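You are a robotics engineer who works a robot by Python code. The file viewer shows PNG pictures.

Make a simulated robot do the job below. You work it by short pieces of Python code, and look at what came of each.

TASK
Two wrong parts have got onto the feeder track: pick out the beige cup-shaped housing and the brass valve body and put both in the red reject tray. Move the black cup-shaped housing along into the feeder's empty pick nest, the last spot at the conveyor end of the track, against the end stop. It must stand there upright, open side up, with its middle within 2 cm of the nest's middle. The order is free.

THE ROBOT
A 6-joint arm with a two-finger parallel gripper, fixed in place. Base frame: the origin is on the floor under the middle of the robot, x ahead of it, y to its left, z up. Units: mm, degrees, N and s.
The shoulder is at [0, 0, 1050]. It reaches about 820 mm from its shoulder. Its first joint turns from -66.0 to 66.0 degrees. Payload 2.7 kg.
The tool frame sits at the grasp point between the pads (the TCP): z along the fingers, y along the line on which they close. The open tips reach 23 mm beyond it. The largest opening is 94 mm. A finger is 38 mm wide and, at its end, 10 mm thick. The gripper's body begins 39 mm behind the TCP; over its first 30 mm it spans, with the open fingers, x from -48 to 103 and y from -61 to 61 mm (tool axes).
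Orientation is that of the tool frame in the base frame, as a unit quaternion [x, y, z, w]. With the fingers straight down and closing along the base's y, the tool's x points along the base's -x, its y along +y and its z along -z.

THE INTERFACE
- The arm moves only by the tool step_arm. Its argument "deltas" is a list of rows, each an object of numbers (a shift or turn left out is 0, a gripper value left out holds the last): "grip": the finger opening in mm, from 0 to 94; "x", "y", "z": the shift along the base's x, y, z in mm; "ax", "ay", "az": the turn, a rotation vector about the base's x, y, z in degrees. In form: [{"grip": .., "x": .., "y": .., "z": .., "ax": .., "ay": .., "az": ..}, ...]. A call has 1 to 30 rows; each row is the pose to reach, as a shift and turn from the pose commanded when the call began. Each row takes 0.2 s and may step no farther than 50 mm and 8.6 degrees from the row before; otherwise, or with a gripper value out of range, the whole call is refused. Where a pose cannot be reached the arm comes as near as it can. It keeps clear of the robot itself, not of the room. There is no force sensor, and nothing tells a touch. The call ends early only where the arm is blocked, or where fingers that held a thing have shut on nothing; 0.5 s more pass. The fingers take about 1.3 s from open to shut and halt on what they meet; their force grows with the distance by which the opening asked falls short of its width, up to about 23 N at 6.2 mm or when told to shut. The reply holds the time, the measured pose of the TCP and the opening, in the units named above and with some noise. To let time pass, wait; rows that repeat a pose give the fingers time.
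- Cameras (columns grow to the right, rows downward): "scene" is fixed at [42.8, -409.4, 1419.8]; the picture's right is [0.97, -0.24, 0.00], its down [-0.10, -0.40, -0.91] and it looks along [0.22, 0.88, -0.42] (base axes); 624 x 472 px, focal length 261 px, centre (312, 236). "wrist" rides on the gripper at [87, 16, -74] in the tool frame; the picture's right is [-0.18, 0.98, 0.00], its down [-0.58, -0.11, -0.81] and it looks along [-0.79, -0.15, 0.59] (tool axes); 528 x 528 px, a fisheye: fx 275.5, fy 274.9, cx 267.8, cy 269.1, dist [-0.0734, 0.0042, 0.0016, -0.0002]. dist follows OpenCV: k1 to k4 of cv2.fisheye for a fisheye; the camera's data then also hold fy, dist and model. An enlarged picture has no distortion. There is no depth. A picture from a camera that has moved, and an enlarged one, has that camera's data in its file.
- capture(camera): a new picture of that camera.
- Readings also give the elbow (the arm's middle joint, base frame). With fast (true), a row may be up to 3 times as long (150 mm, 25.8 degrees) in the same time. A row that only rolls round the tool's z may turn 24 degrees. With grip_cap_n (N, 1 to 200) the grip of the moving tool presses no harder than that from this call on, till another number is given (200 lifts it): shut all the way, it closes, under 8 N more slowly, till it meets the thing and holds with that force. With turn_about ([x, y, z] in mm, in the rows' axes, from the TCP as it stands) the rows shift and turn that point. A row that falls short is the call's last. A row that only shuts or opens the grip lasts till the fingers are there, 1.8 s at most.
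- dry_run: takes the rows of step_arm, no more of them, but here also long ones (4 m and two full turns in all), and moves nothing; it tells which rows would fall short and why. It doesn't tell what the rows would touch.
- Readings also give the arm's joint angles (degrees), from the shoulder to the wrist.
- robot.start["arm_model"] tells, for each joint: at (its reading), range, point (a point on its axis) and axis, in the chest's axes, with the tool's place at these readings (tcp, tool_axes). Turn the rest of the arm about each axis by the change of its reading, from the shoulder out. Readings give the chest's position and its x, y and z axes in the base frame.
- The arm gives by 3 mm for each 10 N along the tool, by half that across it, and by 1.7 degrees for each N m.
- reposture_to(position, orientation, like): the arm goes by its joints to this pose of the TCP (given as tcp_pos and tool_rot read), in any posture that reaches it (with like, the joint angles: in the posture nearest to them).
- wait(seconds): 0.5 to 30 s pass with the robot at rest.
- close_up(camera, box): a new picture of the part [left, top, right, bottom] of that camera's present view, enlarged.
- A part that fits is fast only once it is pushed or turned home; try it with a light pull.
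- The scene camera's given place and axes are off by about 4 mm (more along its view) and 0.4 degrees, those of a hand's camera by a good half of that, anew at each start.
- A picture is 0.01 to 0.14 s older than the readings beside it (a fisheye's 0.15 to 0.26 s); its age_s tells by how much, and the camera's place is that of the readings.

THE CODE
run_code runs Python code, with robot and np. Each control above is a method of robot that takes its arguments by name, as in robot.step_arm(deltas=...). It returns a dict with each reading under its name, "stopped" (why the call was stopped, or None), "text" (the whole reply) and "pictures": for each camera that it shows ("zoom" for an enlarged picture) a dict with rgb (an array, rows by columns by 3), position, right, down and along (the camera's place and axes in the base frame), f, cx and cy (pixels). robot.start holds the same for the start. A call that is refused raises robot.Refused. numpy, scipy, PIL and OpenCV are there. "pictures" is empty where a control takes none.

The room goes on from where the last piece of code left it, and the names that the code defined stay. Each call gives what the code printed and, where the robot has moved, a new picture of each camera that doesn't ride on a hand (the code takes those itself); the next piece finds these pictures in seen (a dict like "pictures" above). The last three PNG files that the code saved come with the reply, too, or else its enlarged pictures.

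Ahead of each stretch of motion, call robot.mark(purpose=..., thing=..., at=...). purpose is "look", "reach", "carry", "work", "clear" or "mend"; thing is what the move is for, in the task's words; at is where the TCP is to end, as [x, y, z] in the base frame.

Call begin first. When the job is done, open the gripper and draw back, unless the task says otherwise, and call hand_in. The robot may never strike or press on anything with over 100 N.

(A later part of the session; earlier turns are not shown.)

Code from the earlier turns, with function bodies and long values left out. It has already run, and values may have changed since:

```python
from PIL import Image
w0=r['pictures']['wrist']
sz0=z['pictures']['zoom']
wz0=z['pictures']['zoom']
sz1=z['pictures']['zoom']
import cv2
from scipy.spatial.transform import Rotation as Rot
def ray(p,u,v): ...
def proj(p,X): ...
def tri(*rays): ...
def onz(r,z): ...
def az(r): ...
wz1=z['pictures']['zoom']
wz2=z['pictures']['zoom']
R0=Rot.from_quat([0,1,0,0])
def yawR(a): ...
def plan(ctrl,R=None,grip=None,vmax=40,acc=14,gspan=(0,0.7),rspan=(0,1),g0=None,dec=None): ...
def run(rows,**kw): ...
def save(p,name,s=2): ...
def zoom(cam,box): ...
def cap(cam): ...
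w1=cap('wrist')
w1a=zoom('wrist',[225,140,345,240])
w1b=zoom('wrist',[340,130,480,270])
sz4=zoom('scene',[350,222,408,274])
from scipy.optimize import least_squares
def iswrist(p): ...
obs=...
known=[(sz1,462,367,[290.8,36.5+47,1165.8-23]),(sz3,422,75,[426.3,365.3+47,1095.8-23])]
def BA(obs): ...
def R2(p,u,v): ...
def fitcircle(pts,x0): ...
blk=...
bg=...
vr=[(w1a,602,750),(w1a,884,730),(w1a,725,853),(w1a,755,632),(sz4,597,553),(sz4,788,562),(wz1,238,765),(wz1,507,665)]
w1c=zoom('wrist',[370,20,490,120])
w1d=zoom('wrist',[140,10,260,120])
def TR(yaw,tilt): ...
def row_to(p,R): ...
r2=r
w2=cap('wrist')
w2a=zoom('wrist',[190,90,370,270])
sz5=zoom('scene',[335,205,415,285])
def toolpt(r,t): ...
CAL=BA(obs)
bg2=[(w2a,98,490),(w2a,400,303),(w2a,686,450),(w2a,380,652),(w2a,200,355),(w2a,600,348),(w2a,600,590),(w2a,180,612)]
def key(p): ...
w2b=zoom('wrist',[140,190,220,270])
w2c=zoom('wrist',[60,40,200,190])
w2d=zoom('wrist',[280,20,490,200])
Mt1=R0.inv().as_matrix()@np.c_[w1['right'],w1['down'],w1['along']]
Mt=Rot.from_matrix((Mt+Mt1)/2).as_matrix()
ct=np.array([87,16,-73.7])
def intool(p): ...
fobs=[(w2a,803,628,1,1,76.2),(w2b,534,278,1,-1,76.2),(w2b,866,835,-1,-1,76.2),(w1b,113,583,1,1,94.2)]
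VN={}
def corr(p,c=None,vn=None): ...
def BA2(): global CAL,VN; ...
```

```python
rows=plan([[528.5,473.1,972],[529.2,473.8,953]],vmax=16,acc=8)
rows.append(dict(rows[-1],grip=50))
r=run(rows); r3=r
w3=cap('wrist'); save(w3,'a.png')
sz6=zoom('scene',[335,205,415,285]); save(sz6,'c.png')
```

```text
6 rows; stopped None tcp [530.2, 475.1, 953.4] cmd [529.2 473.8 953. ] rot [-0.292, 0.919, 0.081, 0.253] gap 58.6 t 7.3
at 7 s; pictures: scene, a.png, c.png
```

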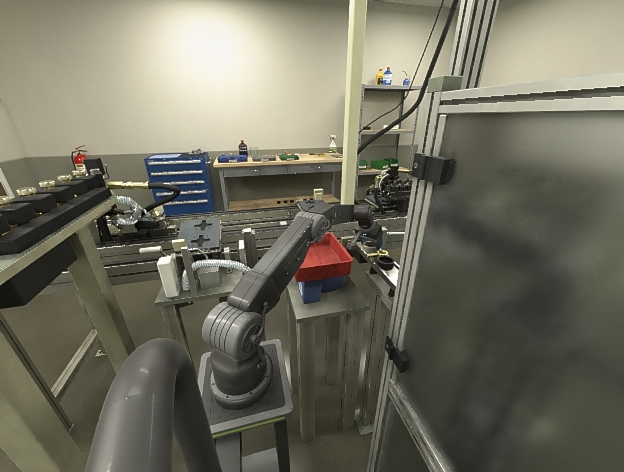

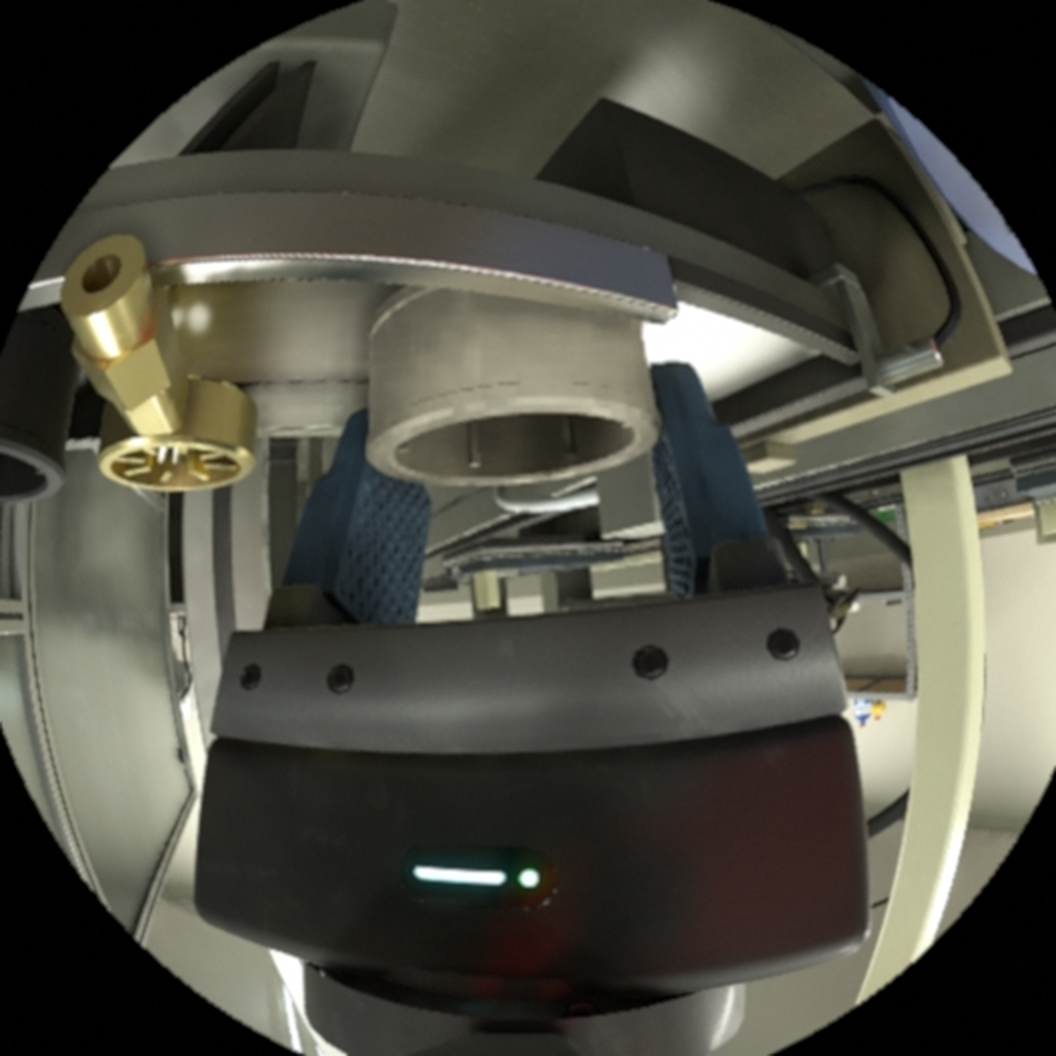

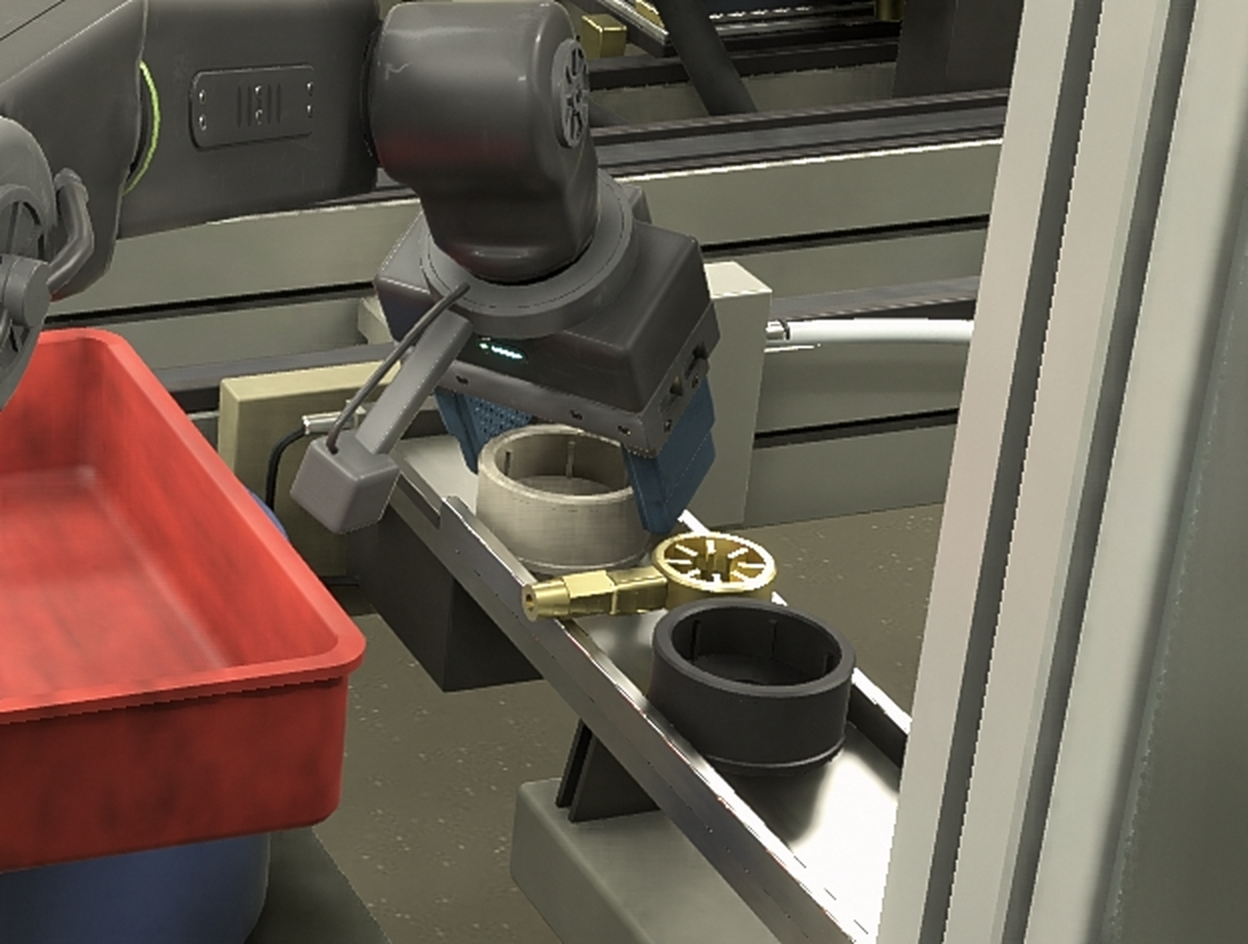

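```python
rows=plan([[527,472,1045],[302,457,1055],[302,457,982]],R=TR(54,31),vmax=40,acc=12,rspan=(0.15,0.9))
d=robot.dry_run(deltas=rows)['text']; print(d)
if 'every row' in d:
    robot.mark(purpose='carry',thing='beige cup-shaped housing',at=[302,457,960])
    r=run(rows); print(r['text']); r4=r
    w4=cap('wrist'); save(w4,'a.png')
    sz7=zoom('scene',[275,205,375,290]); save(sz7,'c.png')
```

```text
every row is in reach
12 rows; stopped None tcp [302.7, 457.0, 980.8] cmd [302. 457. 982.] rot [-0.437, 0.859, 0.123, 0.237] gap 58.6 t 10.2
time_s: 10.2
tcp_pos: [302.7, 457.0, 980.8]
tool_rot: [-0.437, 0.859, 0.123, 0.237]
finger_gap: 58.6
joint angles: [-62.8, 31.3, 0.0, 99.8, -13.8, 18.8, 20.8]
elbow: [87.8, 165.6, 1310.1]
joints allow a turn about the tool's z of: [150.0, -190.0]
chest position: [-0.0, 0.2, 1050.6]
chest axes: [[1.0, 0.0, 0.0], [0.0, 1.0, 0.0], [0.0, 0.0, 1.0]]
at 10 s; pictures: scene, a.png, c.png
```

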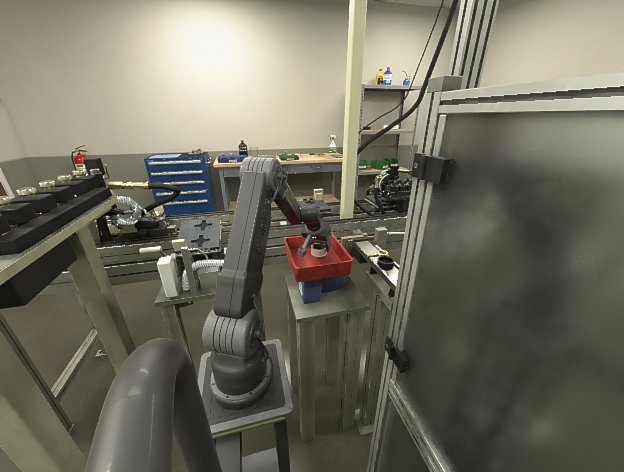

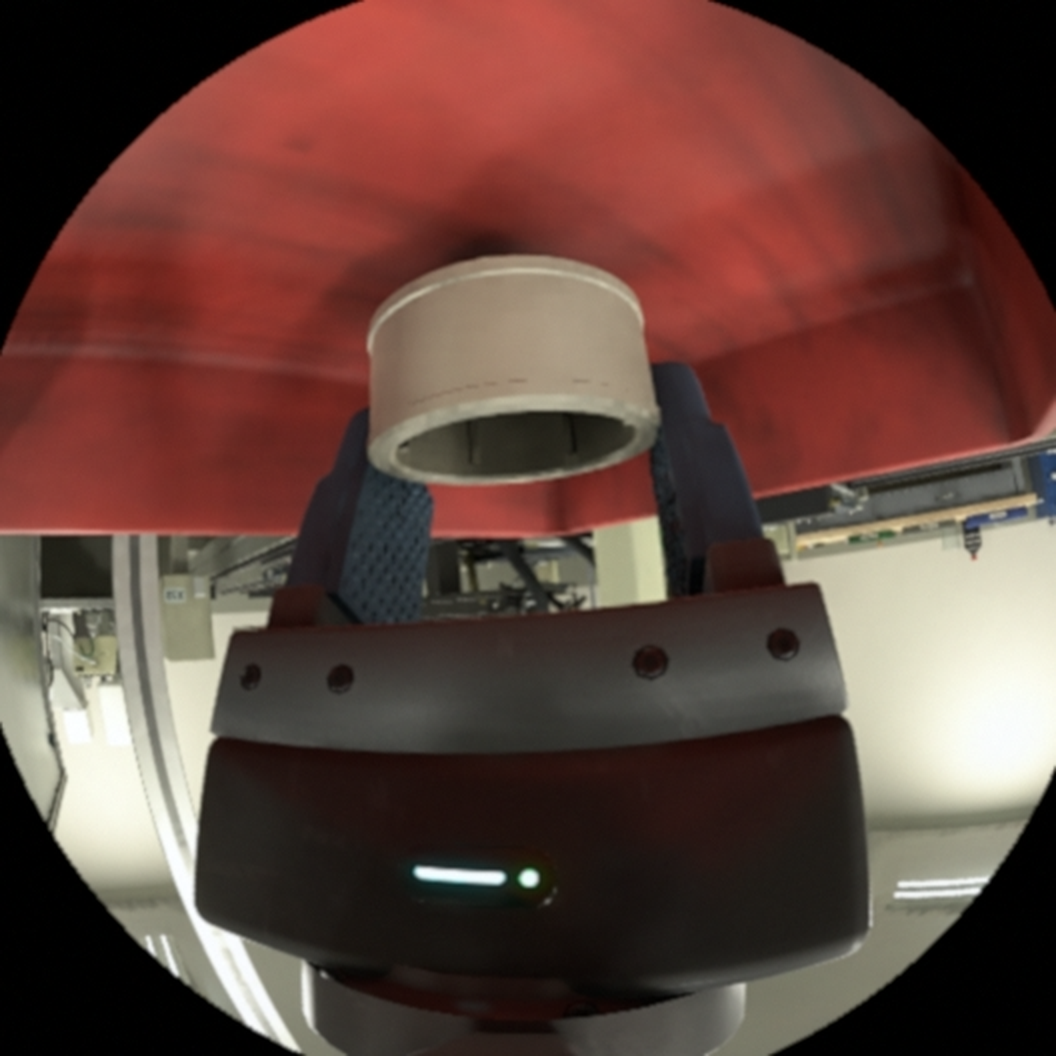

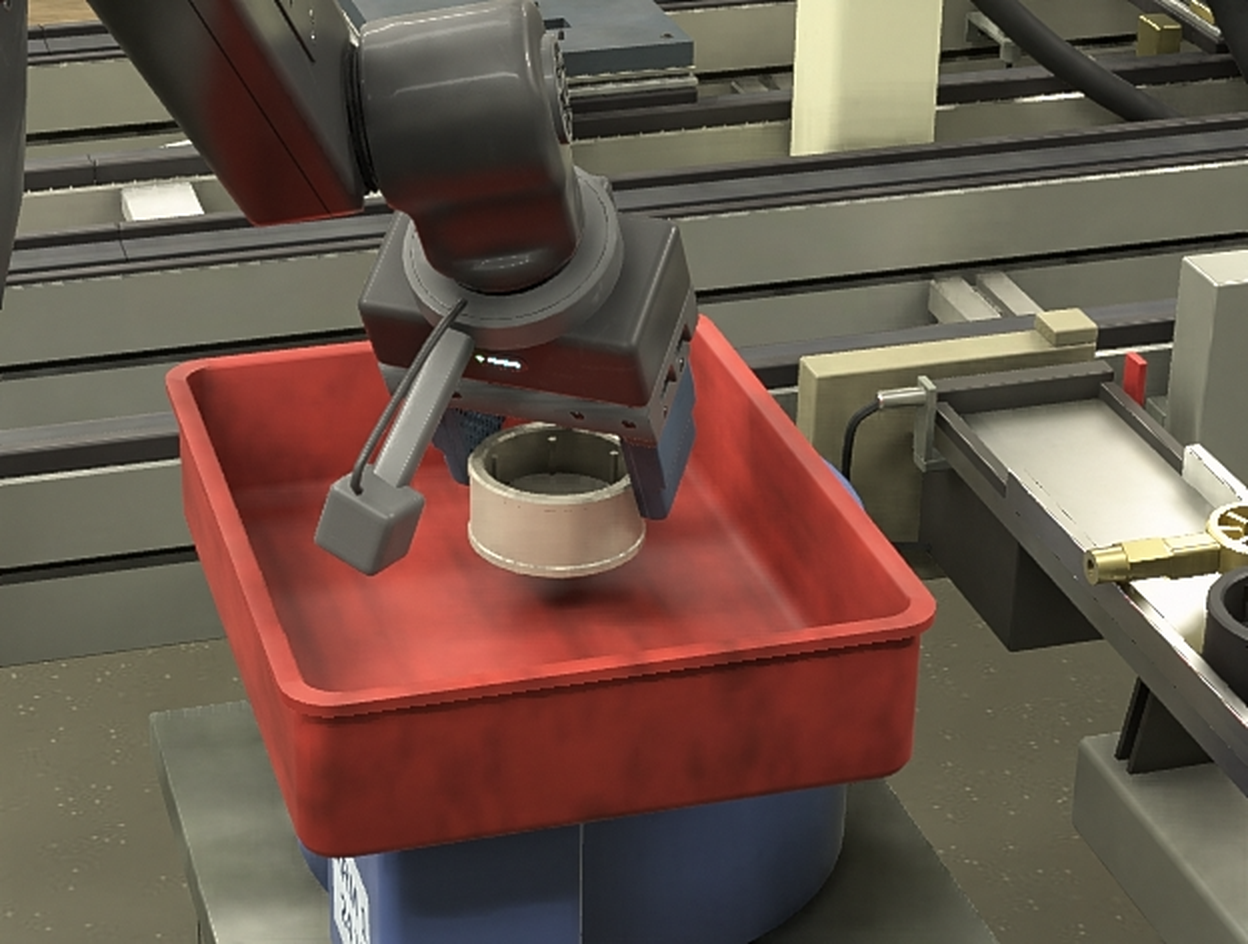

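```python
def plane(p,a,b):
    o,d1=R2(p,*a);_,d2=R2(p,*b);n=np.cross(d1,d2);return o,n/np.linalg.norm(n)
def hit(r,pl):
    o,d=r;return o+d*((pl[0]-o)@pl[1])/(d@pl[1])
pl=plane(w1c,(60,632),(300,574))
print([hit(R2(w4,*q),pl) for q in [(50,349),(150,353),(300,372)]])
pl=plane(w1d,(950,612),(1050,594))
print([hit(R2(w4,*q),pl) for q in [(50,349),(150,353),(300,372)]])
print(tri(R2(w4,965,278),R2(sz7,236,490)))
print('outer bottom',tri(R2(wz0,335,305),R2(sz1,367,622)))
c=np.array(r4['tcp_pos'])-3.5*np.array([np.cos(np.radians(54)),np.sin(np.radians(54)),0])
o,d=R2(w4,505,255); D=np.linalg.norm(c[:2]-o[:2])
print('cup bottom',o+d*(D-30.5)/np.hypot(*d[:2]))
o,d=R2(w4,512,484); print('cup top far',o+d*(D+30.5)/np.hypot(*d[:2]))
o,d=R2(w4,512,399); print('cup top near',o+d*(D-30.5)/np.hypot(*d[:2]))
```

```text
[array([372.1, 344.2, 923.4]), array([372.7, 380.4, 922.9]), array([373.2, 433.1, 923.5])]
[array([375.8, 343.5, 921.6]), array([377.9, 380.6, 920.2]), array([381. , 436. , 919.7])]
(array([196.4, 507.7, 940.4]), [2.1, 2.1])
outer bottom (array([378.8, 318.9, 913.6]), [0.0, 0.0])
cup bottom [277.8 433.9 939.4]
cup top far [323.5 474.4 969.3]
cup top near [278.5 433.1 968.2]
at 10 s; pictures: none, as the robot has not moved
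```

```python
rows=plan([[302,457,962]],vmax=12,acc=6)
r=run(rows)
robot.mark(purpose='clear',thing='beige cup-shaped housing',at=[302,457,962])
r=run([dict(grip=75)])
w5=cap('wrist'); save(w5,'a.png')
rows=plan([[300,454,1055],[520,333,1070],[526,338,982]],R=TR(48,42),vmax=42,acc=12,rspan=(0.25,0.9))
d=robot.dry_run(deltas=rows)['text']; print(d)
if 'every row' in d and r['finger_gap']>72:
    robot.mark(purpose='reach',thing='black cup-shaped housing',at=[528,340,955])
    r=run(rows); print(r['text']); r6=r
    w6=cap('wrist'); save(w6,'b.png')
    sz8=zoom('scene',[285,205,405,295]); save(sz8,'c.png')
```

```text
4 rows; stopped None tcp [301.5, 457.8, 960.6] cmd [302. 457. 962.] rot [-0.437, 0.859, 0.123, 0.237] gap 58.6 t 11.4
1 rows; stopped None tcp [301.5, 457.7, 962.2] cmd [302. 457. 962.] rot [-0.437, 0.859, 0.123, 0.237] gap 74.3 t 12.1
every row is in reach
12 rows; stopped None tcp [526.4, 338.7, 981.2] cmd [526. 338. 982.] rot [-0.381, 0.852, 0.147, 0.327] gap 74.3 t 14.9
time_s: 14.9
tcp_pos: [526.4, 338.7, 981.2]
tool_rot: [-0.381, 0.852, 0.147, 0.327]
finger_gap: 74.3
joint angles: [-34.2, 42.2, 0.0, 78.6, 28.0, 20.2, -37.0]
elbow: [195.7, 132.1, 1266.4]
joints allow a turn about the tool's z of: [210.0, -130.0]
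chest position: [-0.0, 0.2, 1050.6]
chest axes: [[1.0, 0.0, 0.0], [0.0, 1.0, 0.0], [0.0, 0.0, 1.0]]
at 15 s; pictures: scene, a.png, b.png, c.png
```

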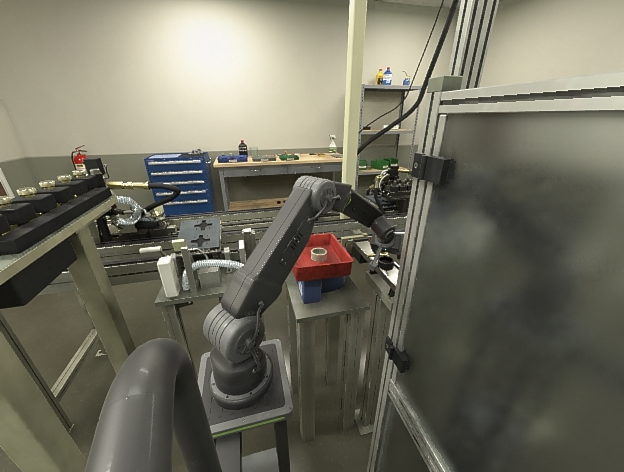

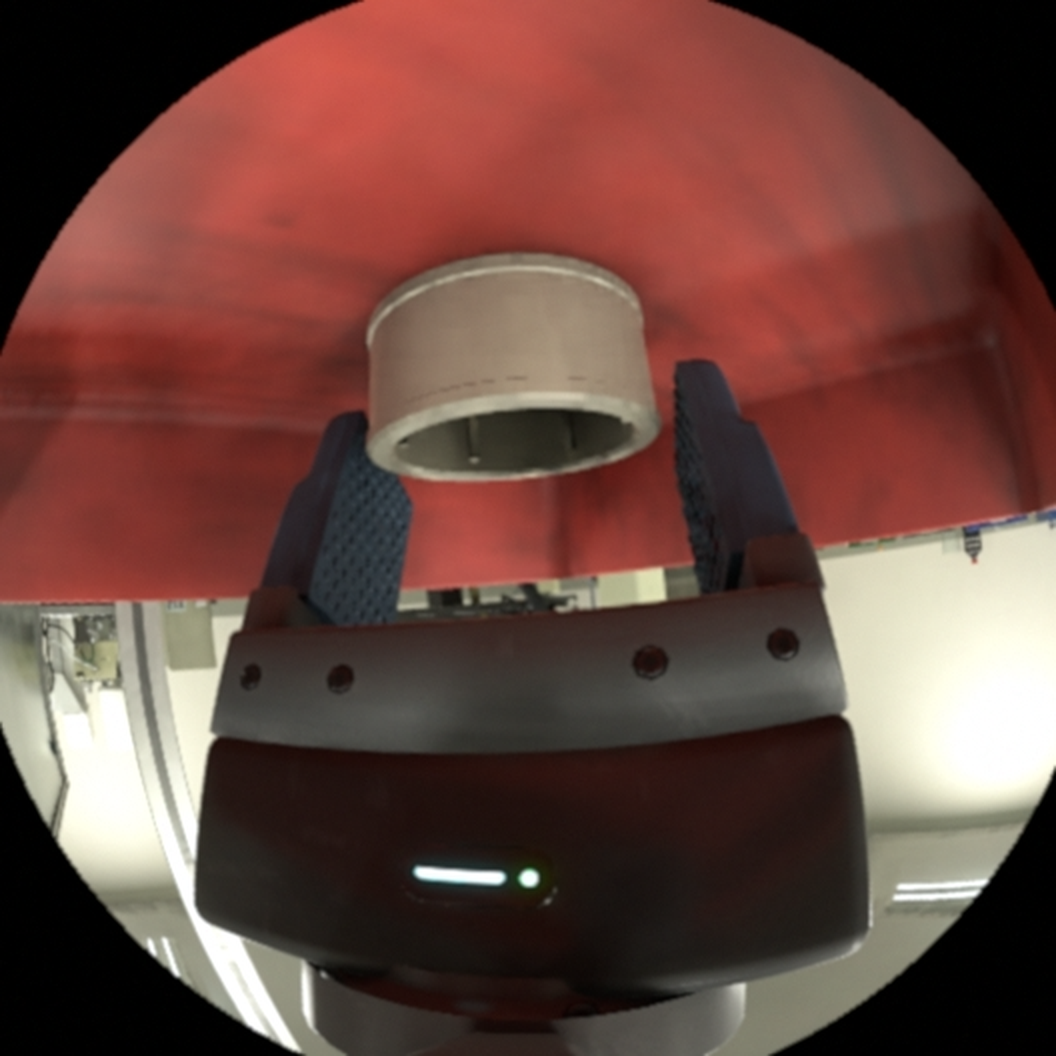

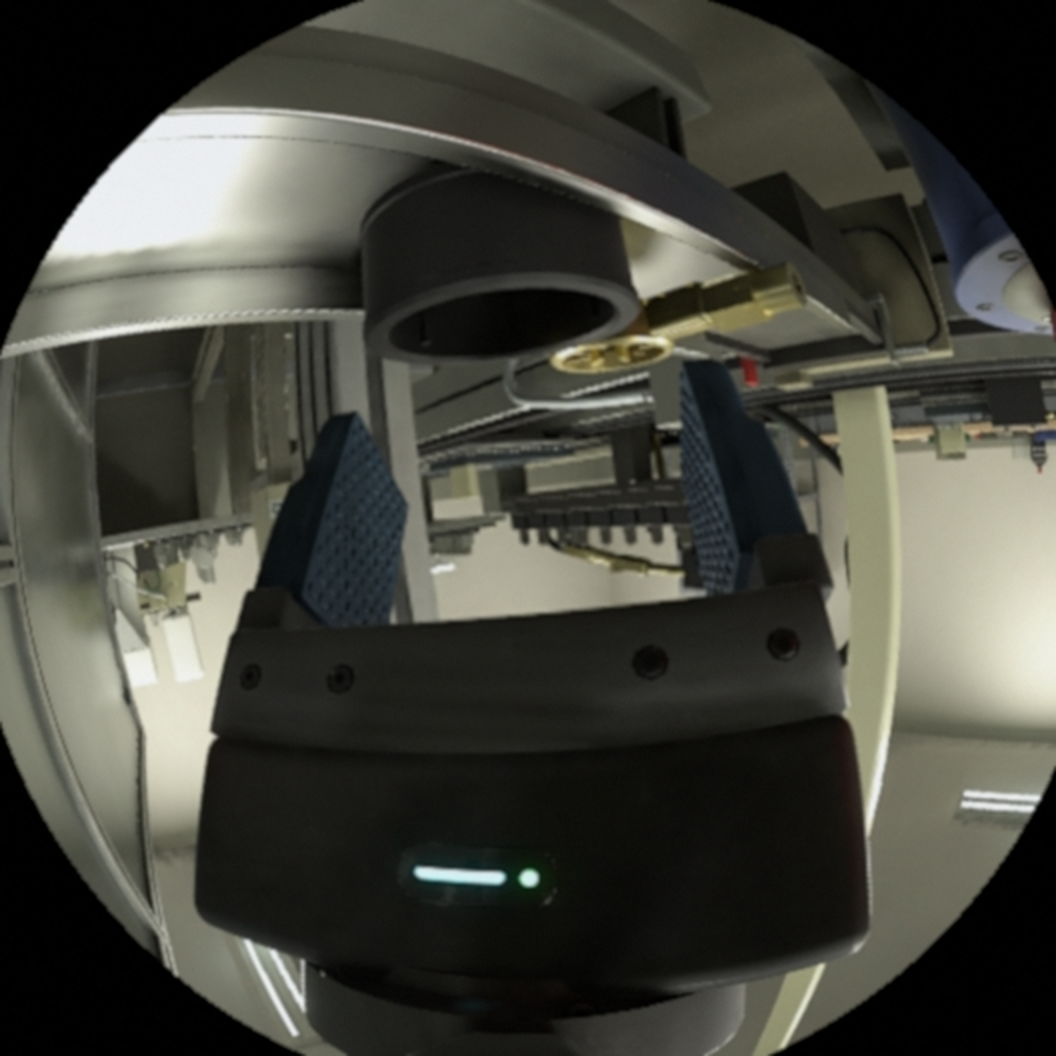

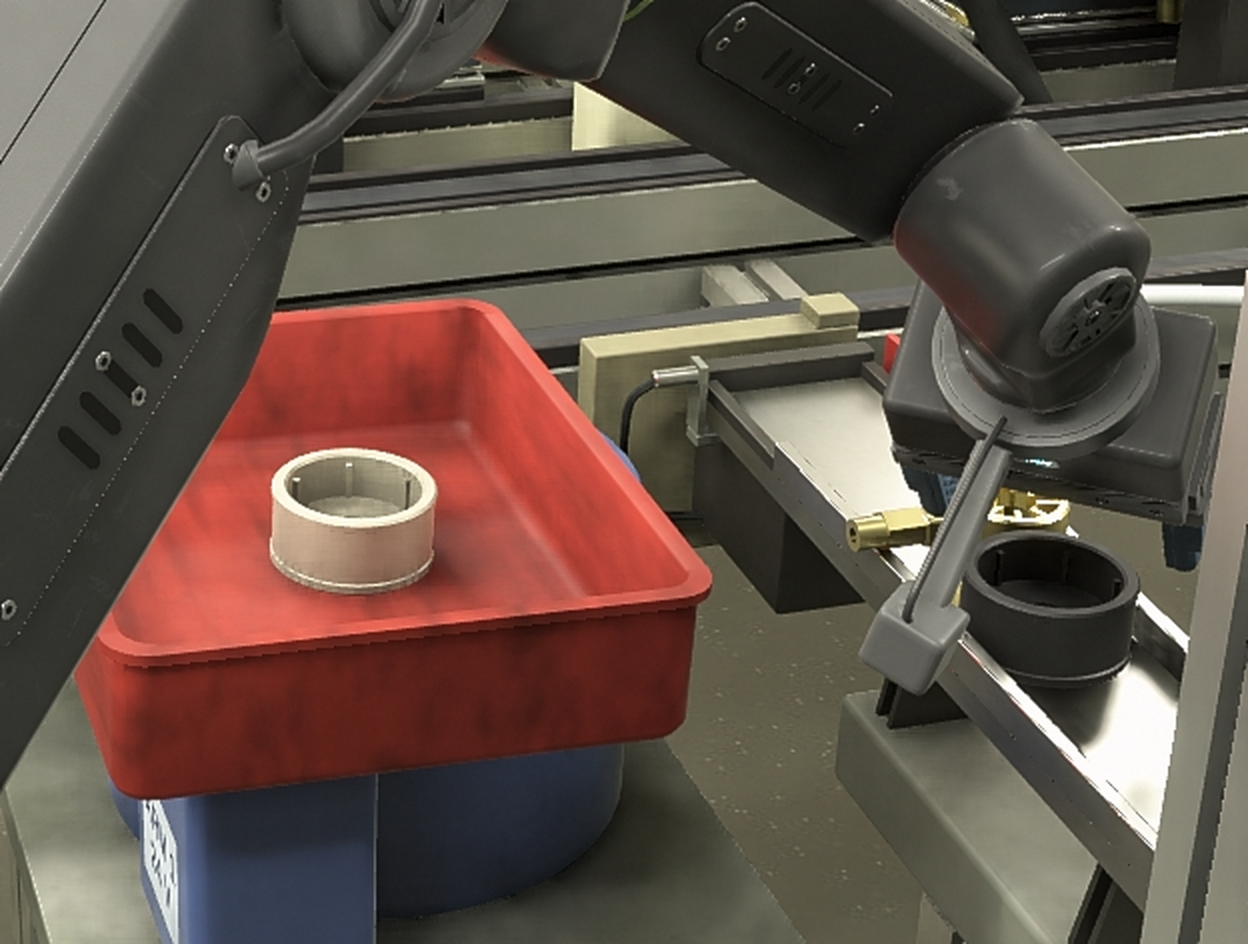

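```python
from PIL import ImageDraw
def overlay(p,curves,name,gain=1.0):
    a=(255*(p['rgb']/255.)**(1/gain)).astype(np.uint8)
    im=Image.fromarray(a); im=im.resize((im.width*2,im.height*2),Image.LANCZOS); D=ImageDraw.Draw(im)
    for C in curves:
        for u,v in proj(corr(p),C)*2: D.ellipse([u-1.5,v-1.5,u+1.5,v+1.5],fill=(0,255,0))
    im.save(name)
def circ(x,y,z,r,n=48): t=np.linspace(0,2*np.pi,n); return np.c_[x+r*np.cos(t),y+r*np.sin(t),np.full(n,z)]
def line(a,b,n=30): return np.linspace(a,b,n)
w6a=zoom('wrist',[160,50,380,250])
overlay(w6a,[circ(528.2,340.3,939.3,31),line([487,250,924.8],[487,480,924.8]),line([562,250,924.8],[562,480,924.8]),line([562,250,911],[562,480,911])],'a.png',1.5)
```

```text
at 15 s; pictures: a.png
```

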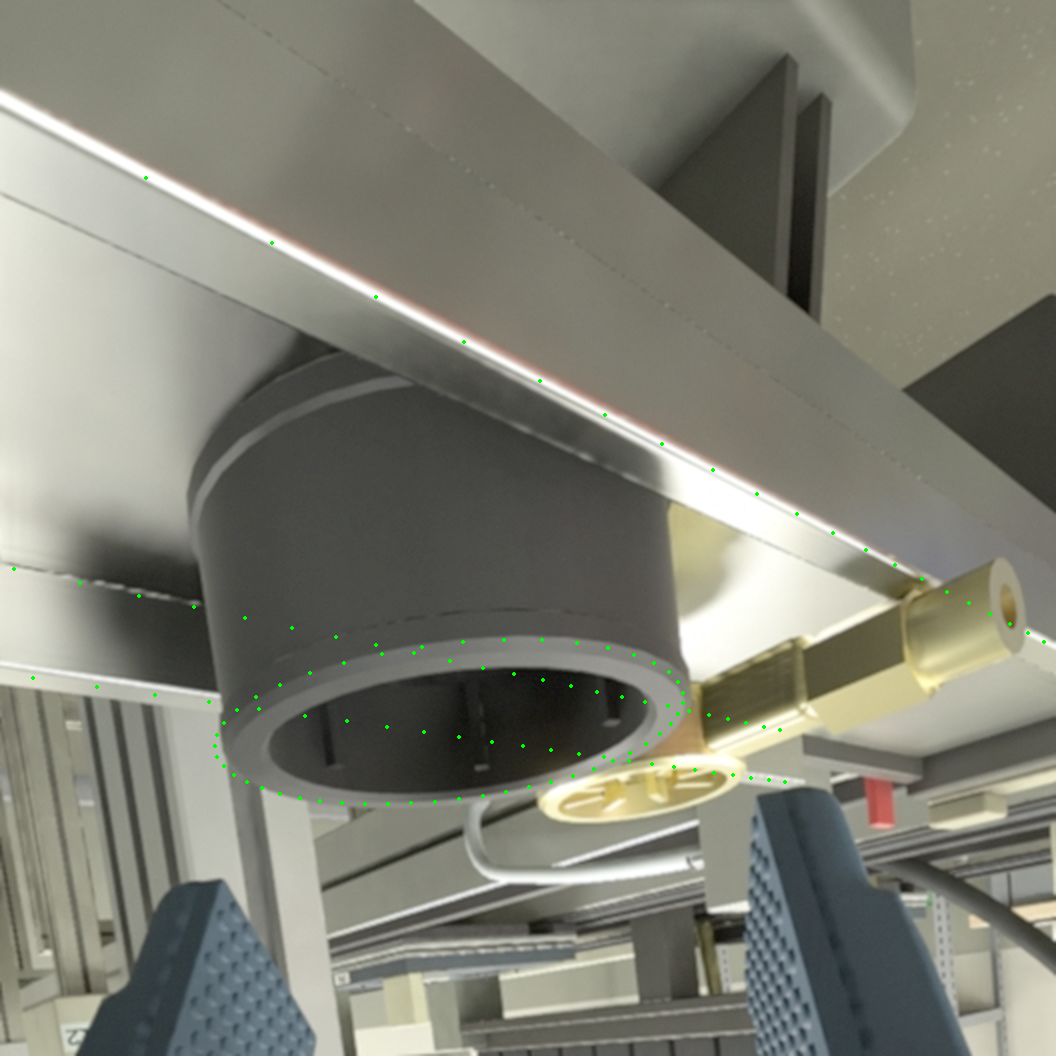

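```python
rows=plan([[526.2,339.1,954.5]],vmax=14,acc=7)
rows.append(dict(rows[-1],grip=50))
r=run(rows); r7=r
w7=cap('wrist'); save(w7,'a.png')
w7a=zoom('wrist',[160,90,380,290])
overlay(w7a,[circ(527.6,340.8,939.3,31)],'b.png',1.5)
print('stop top near +x',tri(R2(w1b,475,675),R2(sz4,443,297),R2(wz2,548,690),R2(w2a,779,622)))
for z in (910,911,912): print('floor corner',onz(R2(w1b,462,638),z),onz(R2(w2a,791,544),z),onz(R2(w2a,1050,345),z),onz(R2(w1b,556,420),z))
```

```text
5 rows; stopped None tcp [526.3, 339.1, 954.4] cmd [526.2 339.1 954.5] rot [-0.381, 0.852, 0.144, 0.33] gap 58.8 t 16.8
stop top near +x (array([566.4, 561. , 922.3]), [0.1, 0.1, 0.4, 0.5])
floor corner [563.1 561.2 910. ] [562.6 561.7 910. ] [512.5 560.3 910. ] [499.2 560.  910. ]
floor corner [562.2 560.5 911. ] [561.1 560.3 911. ] [511.5 558.8 911. ] [498.6 559.3 911. ]
floor corner [561.3 559.8 912. ] [559.7 558.8 912. ] [510.6 557.4 912. ] [497.9 558.6 912. ]
at 17 s; pictures: scene, a.png, b.png
```

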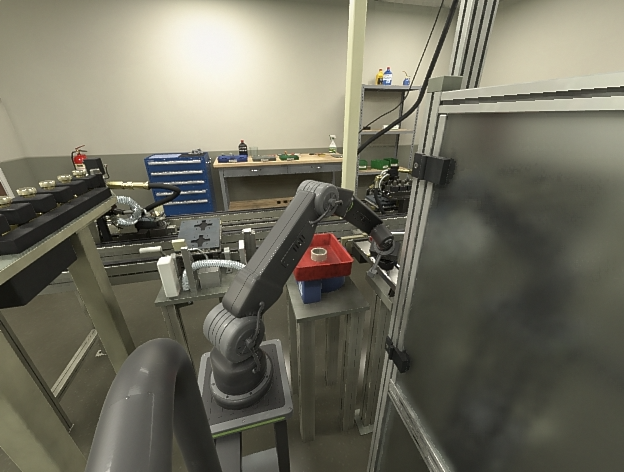

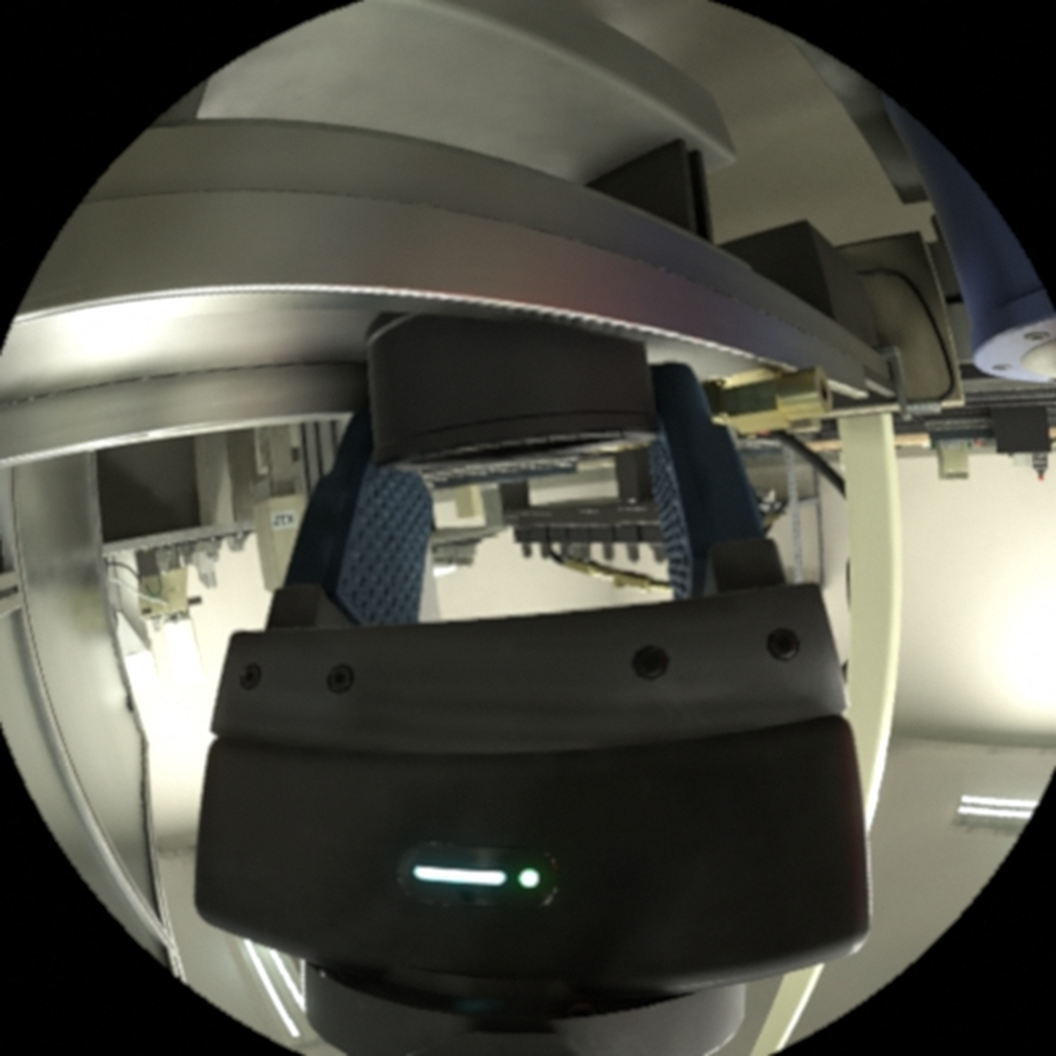

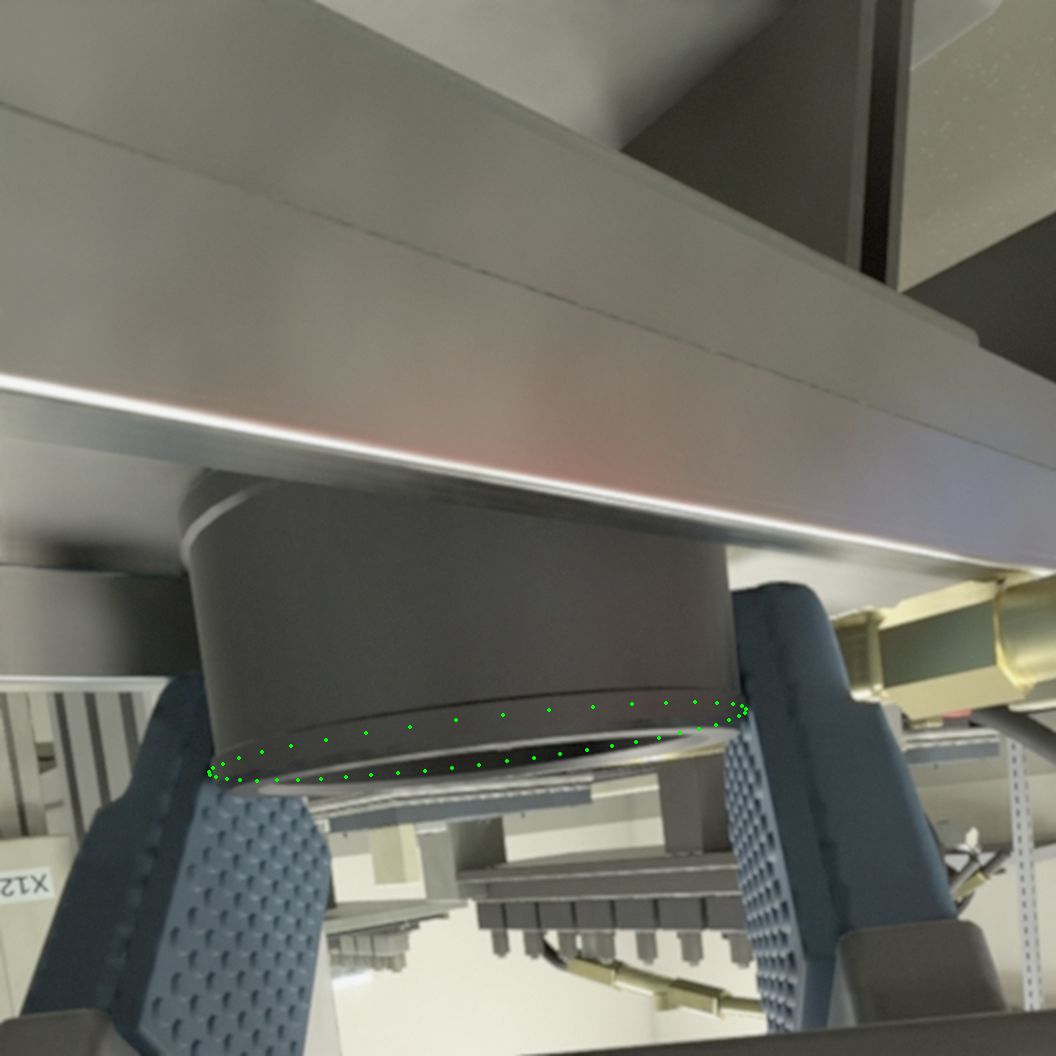

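```python
rows=plan([[526.2,338.5,980],[526,343,1008],[526,512,1008],[526,521,972]],R=TR(46,44),vmax=34,acc=10,rspan=(0.25,0.9))
d=robot.dry_run(deltas=rows)['text']; print(d)
print([(round(q['y']),round(q['z'])) for q in rows])
if 'every row' in d:
    robot.mark(purpose='carry',thing='black cup-shaped housing',at=[526,527,955])
    r=run(rows); print(r['text']); r8=r
    w8=cap('wrist'); save(w8,'a.png')
    w8a=zoom('wrist',[170,70,410,310])
    c=np.array(r['tcp_pos'])+[1.4,1.6,-15]
    overlay(w8a,[circ(*c,31),circ(c[0],c[1],c[2]-29,31),line([493,560,911],[562,560,911]),line([487,560.5,922.3],[566,560.5,922.3]),line([487,486,917.7],[487,560,917.7])],'b.png',1.5)
    sz9=zoom('scene',[335,205,415,285]); save(sz9,'c.png')
```

```text
every row is in reach
[(0, 5), (0, 18), (2, 40), (29, 51), (61, 53), (93, 53), (125, 51), (154, 44), (173, 33), (181, 22), (182, 18)]
11 rows; stopped None tcp [526.6, 519.4, 970.2] cmd [526. 521. 972.] rot [-0.363, 0.854, 0.147, 0.343] gap 58.7 t 19.4
time_s: 19.4
tcp_pos: [526.6, 519.4, 970.2]
tool_rot: [-0.363, 0.854, 0.147, 0.343]
finger_gap: 58.7
joint angles: [-48.9, 65.9, 0.0, 40.5, -3.6, 29.8, 5.2]
elbow: [202.1, 231.7, 1155.3]
joints allow a turn about the tool's z of: [160.0, -180.0]
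chest position: [-0.0, 0.2, 1050.6]
chest axes: [[1.0, 0.0, 0.0], [0.0, 1.0, 0.0], [0.0, 0.0, 1.0]]
at 19 s; pictures: scene, a.png, b.png, c.png
```

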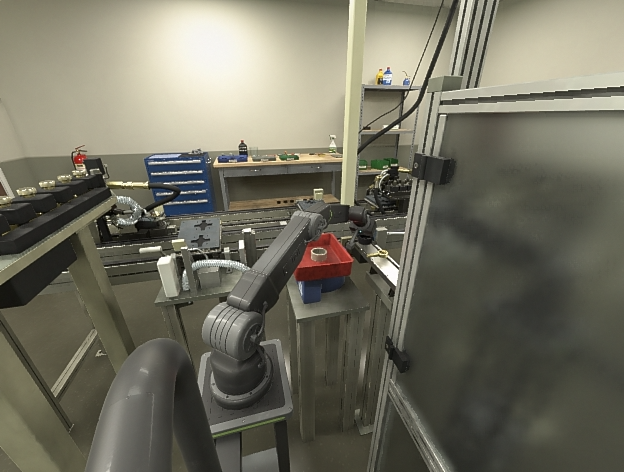

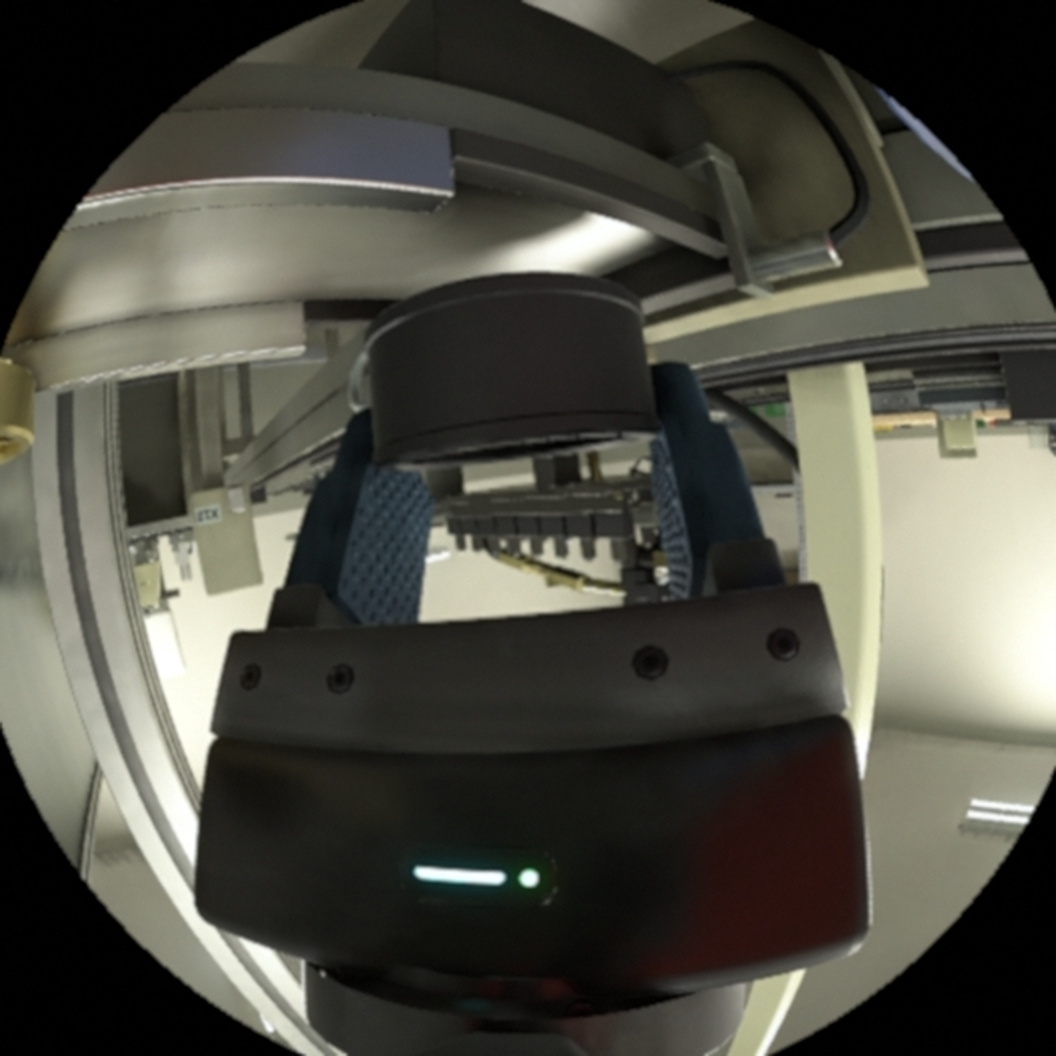

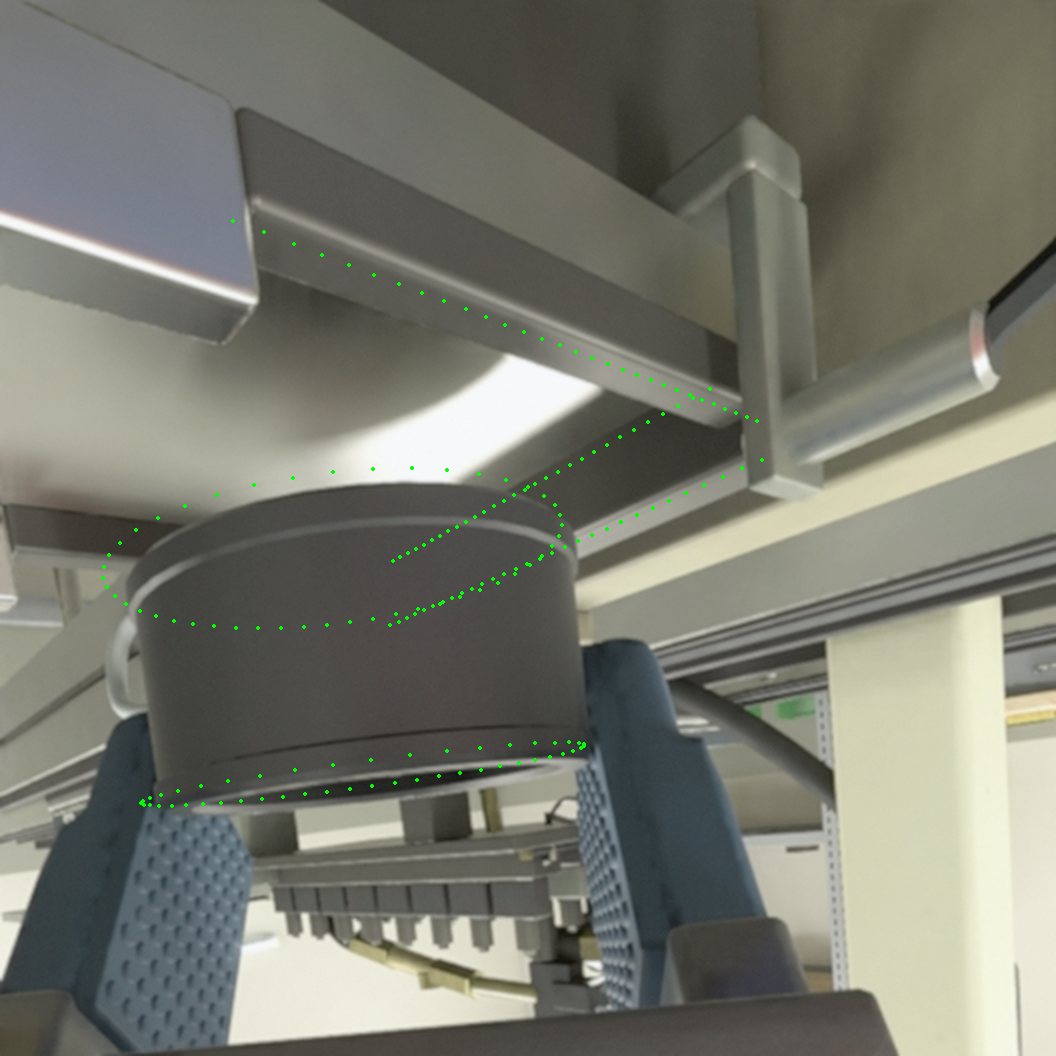

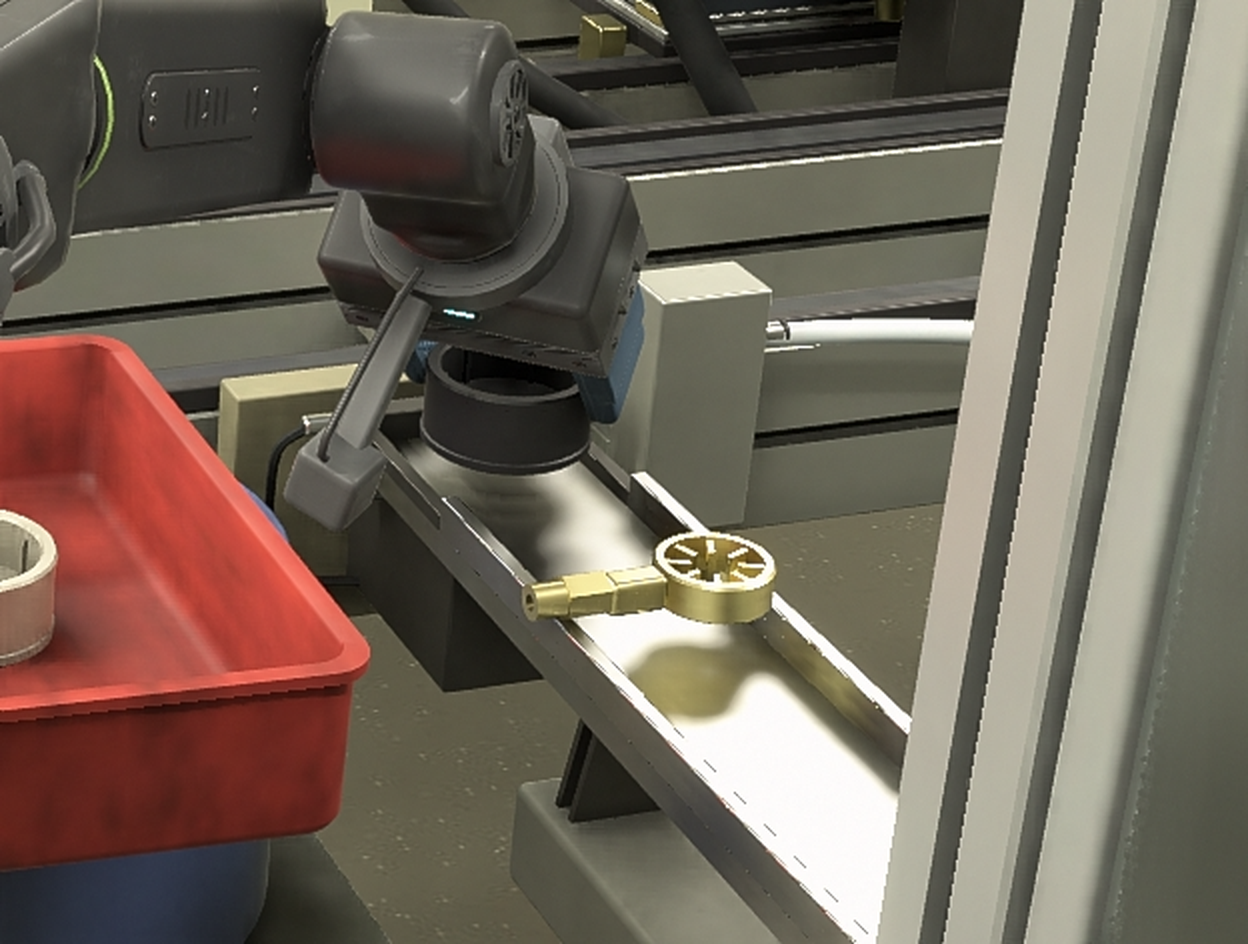

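```python
def warp(p,box=(280,225,360,285),s=8):
    u,v=np.meshgrid(np.arange(box[0],box[2],1/s),np.arange(box[1],box[3],1/s))
    return cv2.remap(p['rgb'],(((u-312)/261)*p['f']+p['cx']).astype(np.float32),(((v-236)/261)*p['f']+p['cy']).astype(np.float32),cv2.INTER_CUBIC)
def redm(a): a=a.astype(int); return ((a[...,0]>1.6*a[...,1]+10)).astype(np.uint8)
sz10=zoom('scene',[275,205,375,290])
ref=warp(sz0); cs,_=cv2.findContours(redm(ref),cv2.RETR_EXTERNAL,cv2.CHAIN_APPROX_NONE)
ims=[]
for p in (sz6,sz7,sz8,sz10):
    a=warp(p).copy(); cv2.drawContours(a,cs,-1,(0,255,0),1); ims.append(a)
Image.fromarray(np.vstack([np.hstack(ims[:2]),np.hstack(ims[2:])])).save('a.png')
save(sz10,'b.png')
sz11=zoom('scene',[200,170,400,350]); save(sz11,'c.png')
```

```text
at 19 s; pictures: a.png, b.png, c.png
```

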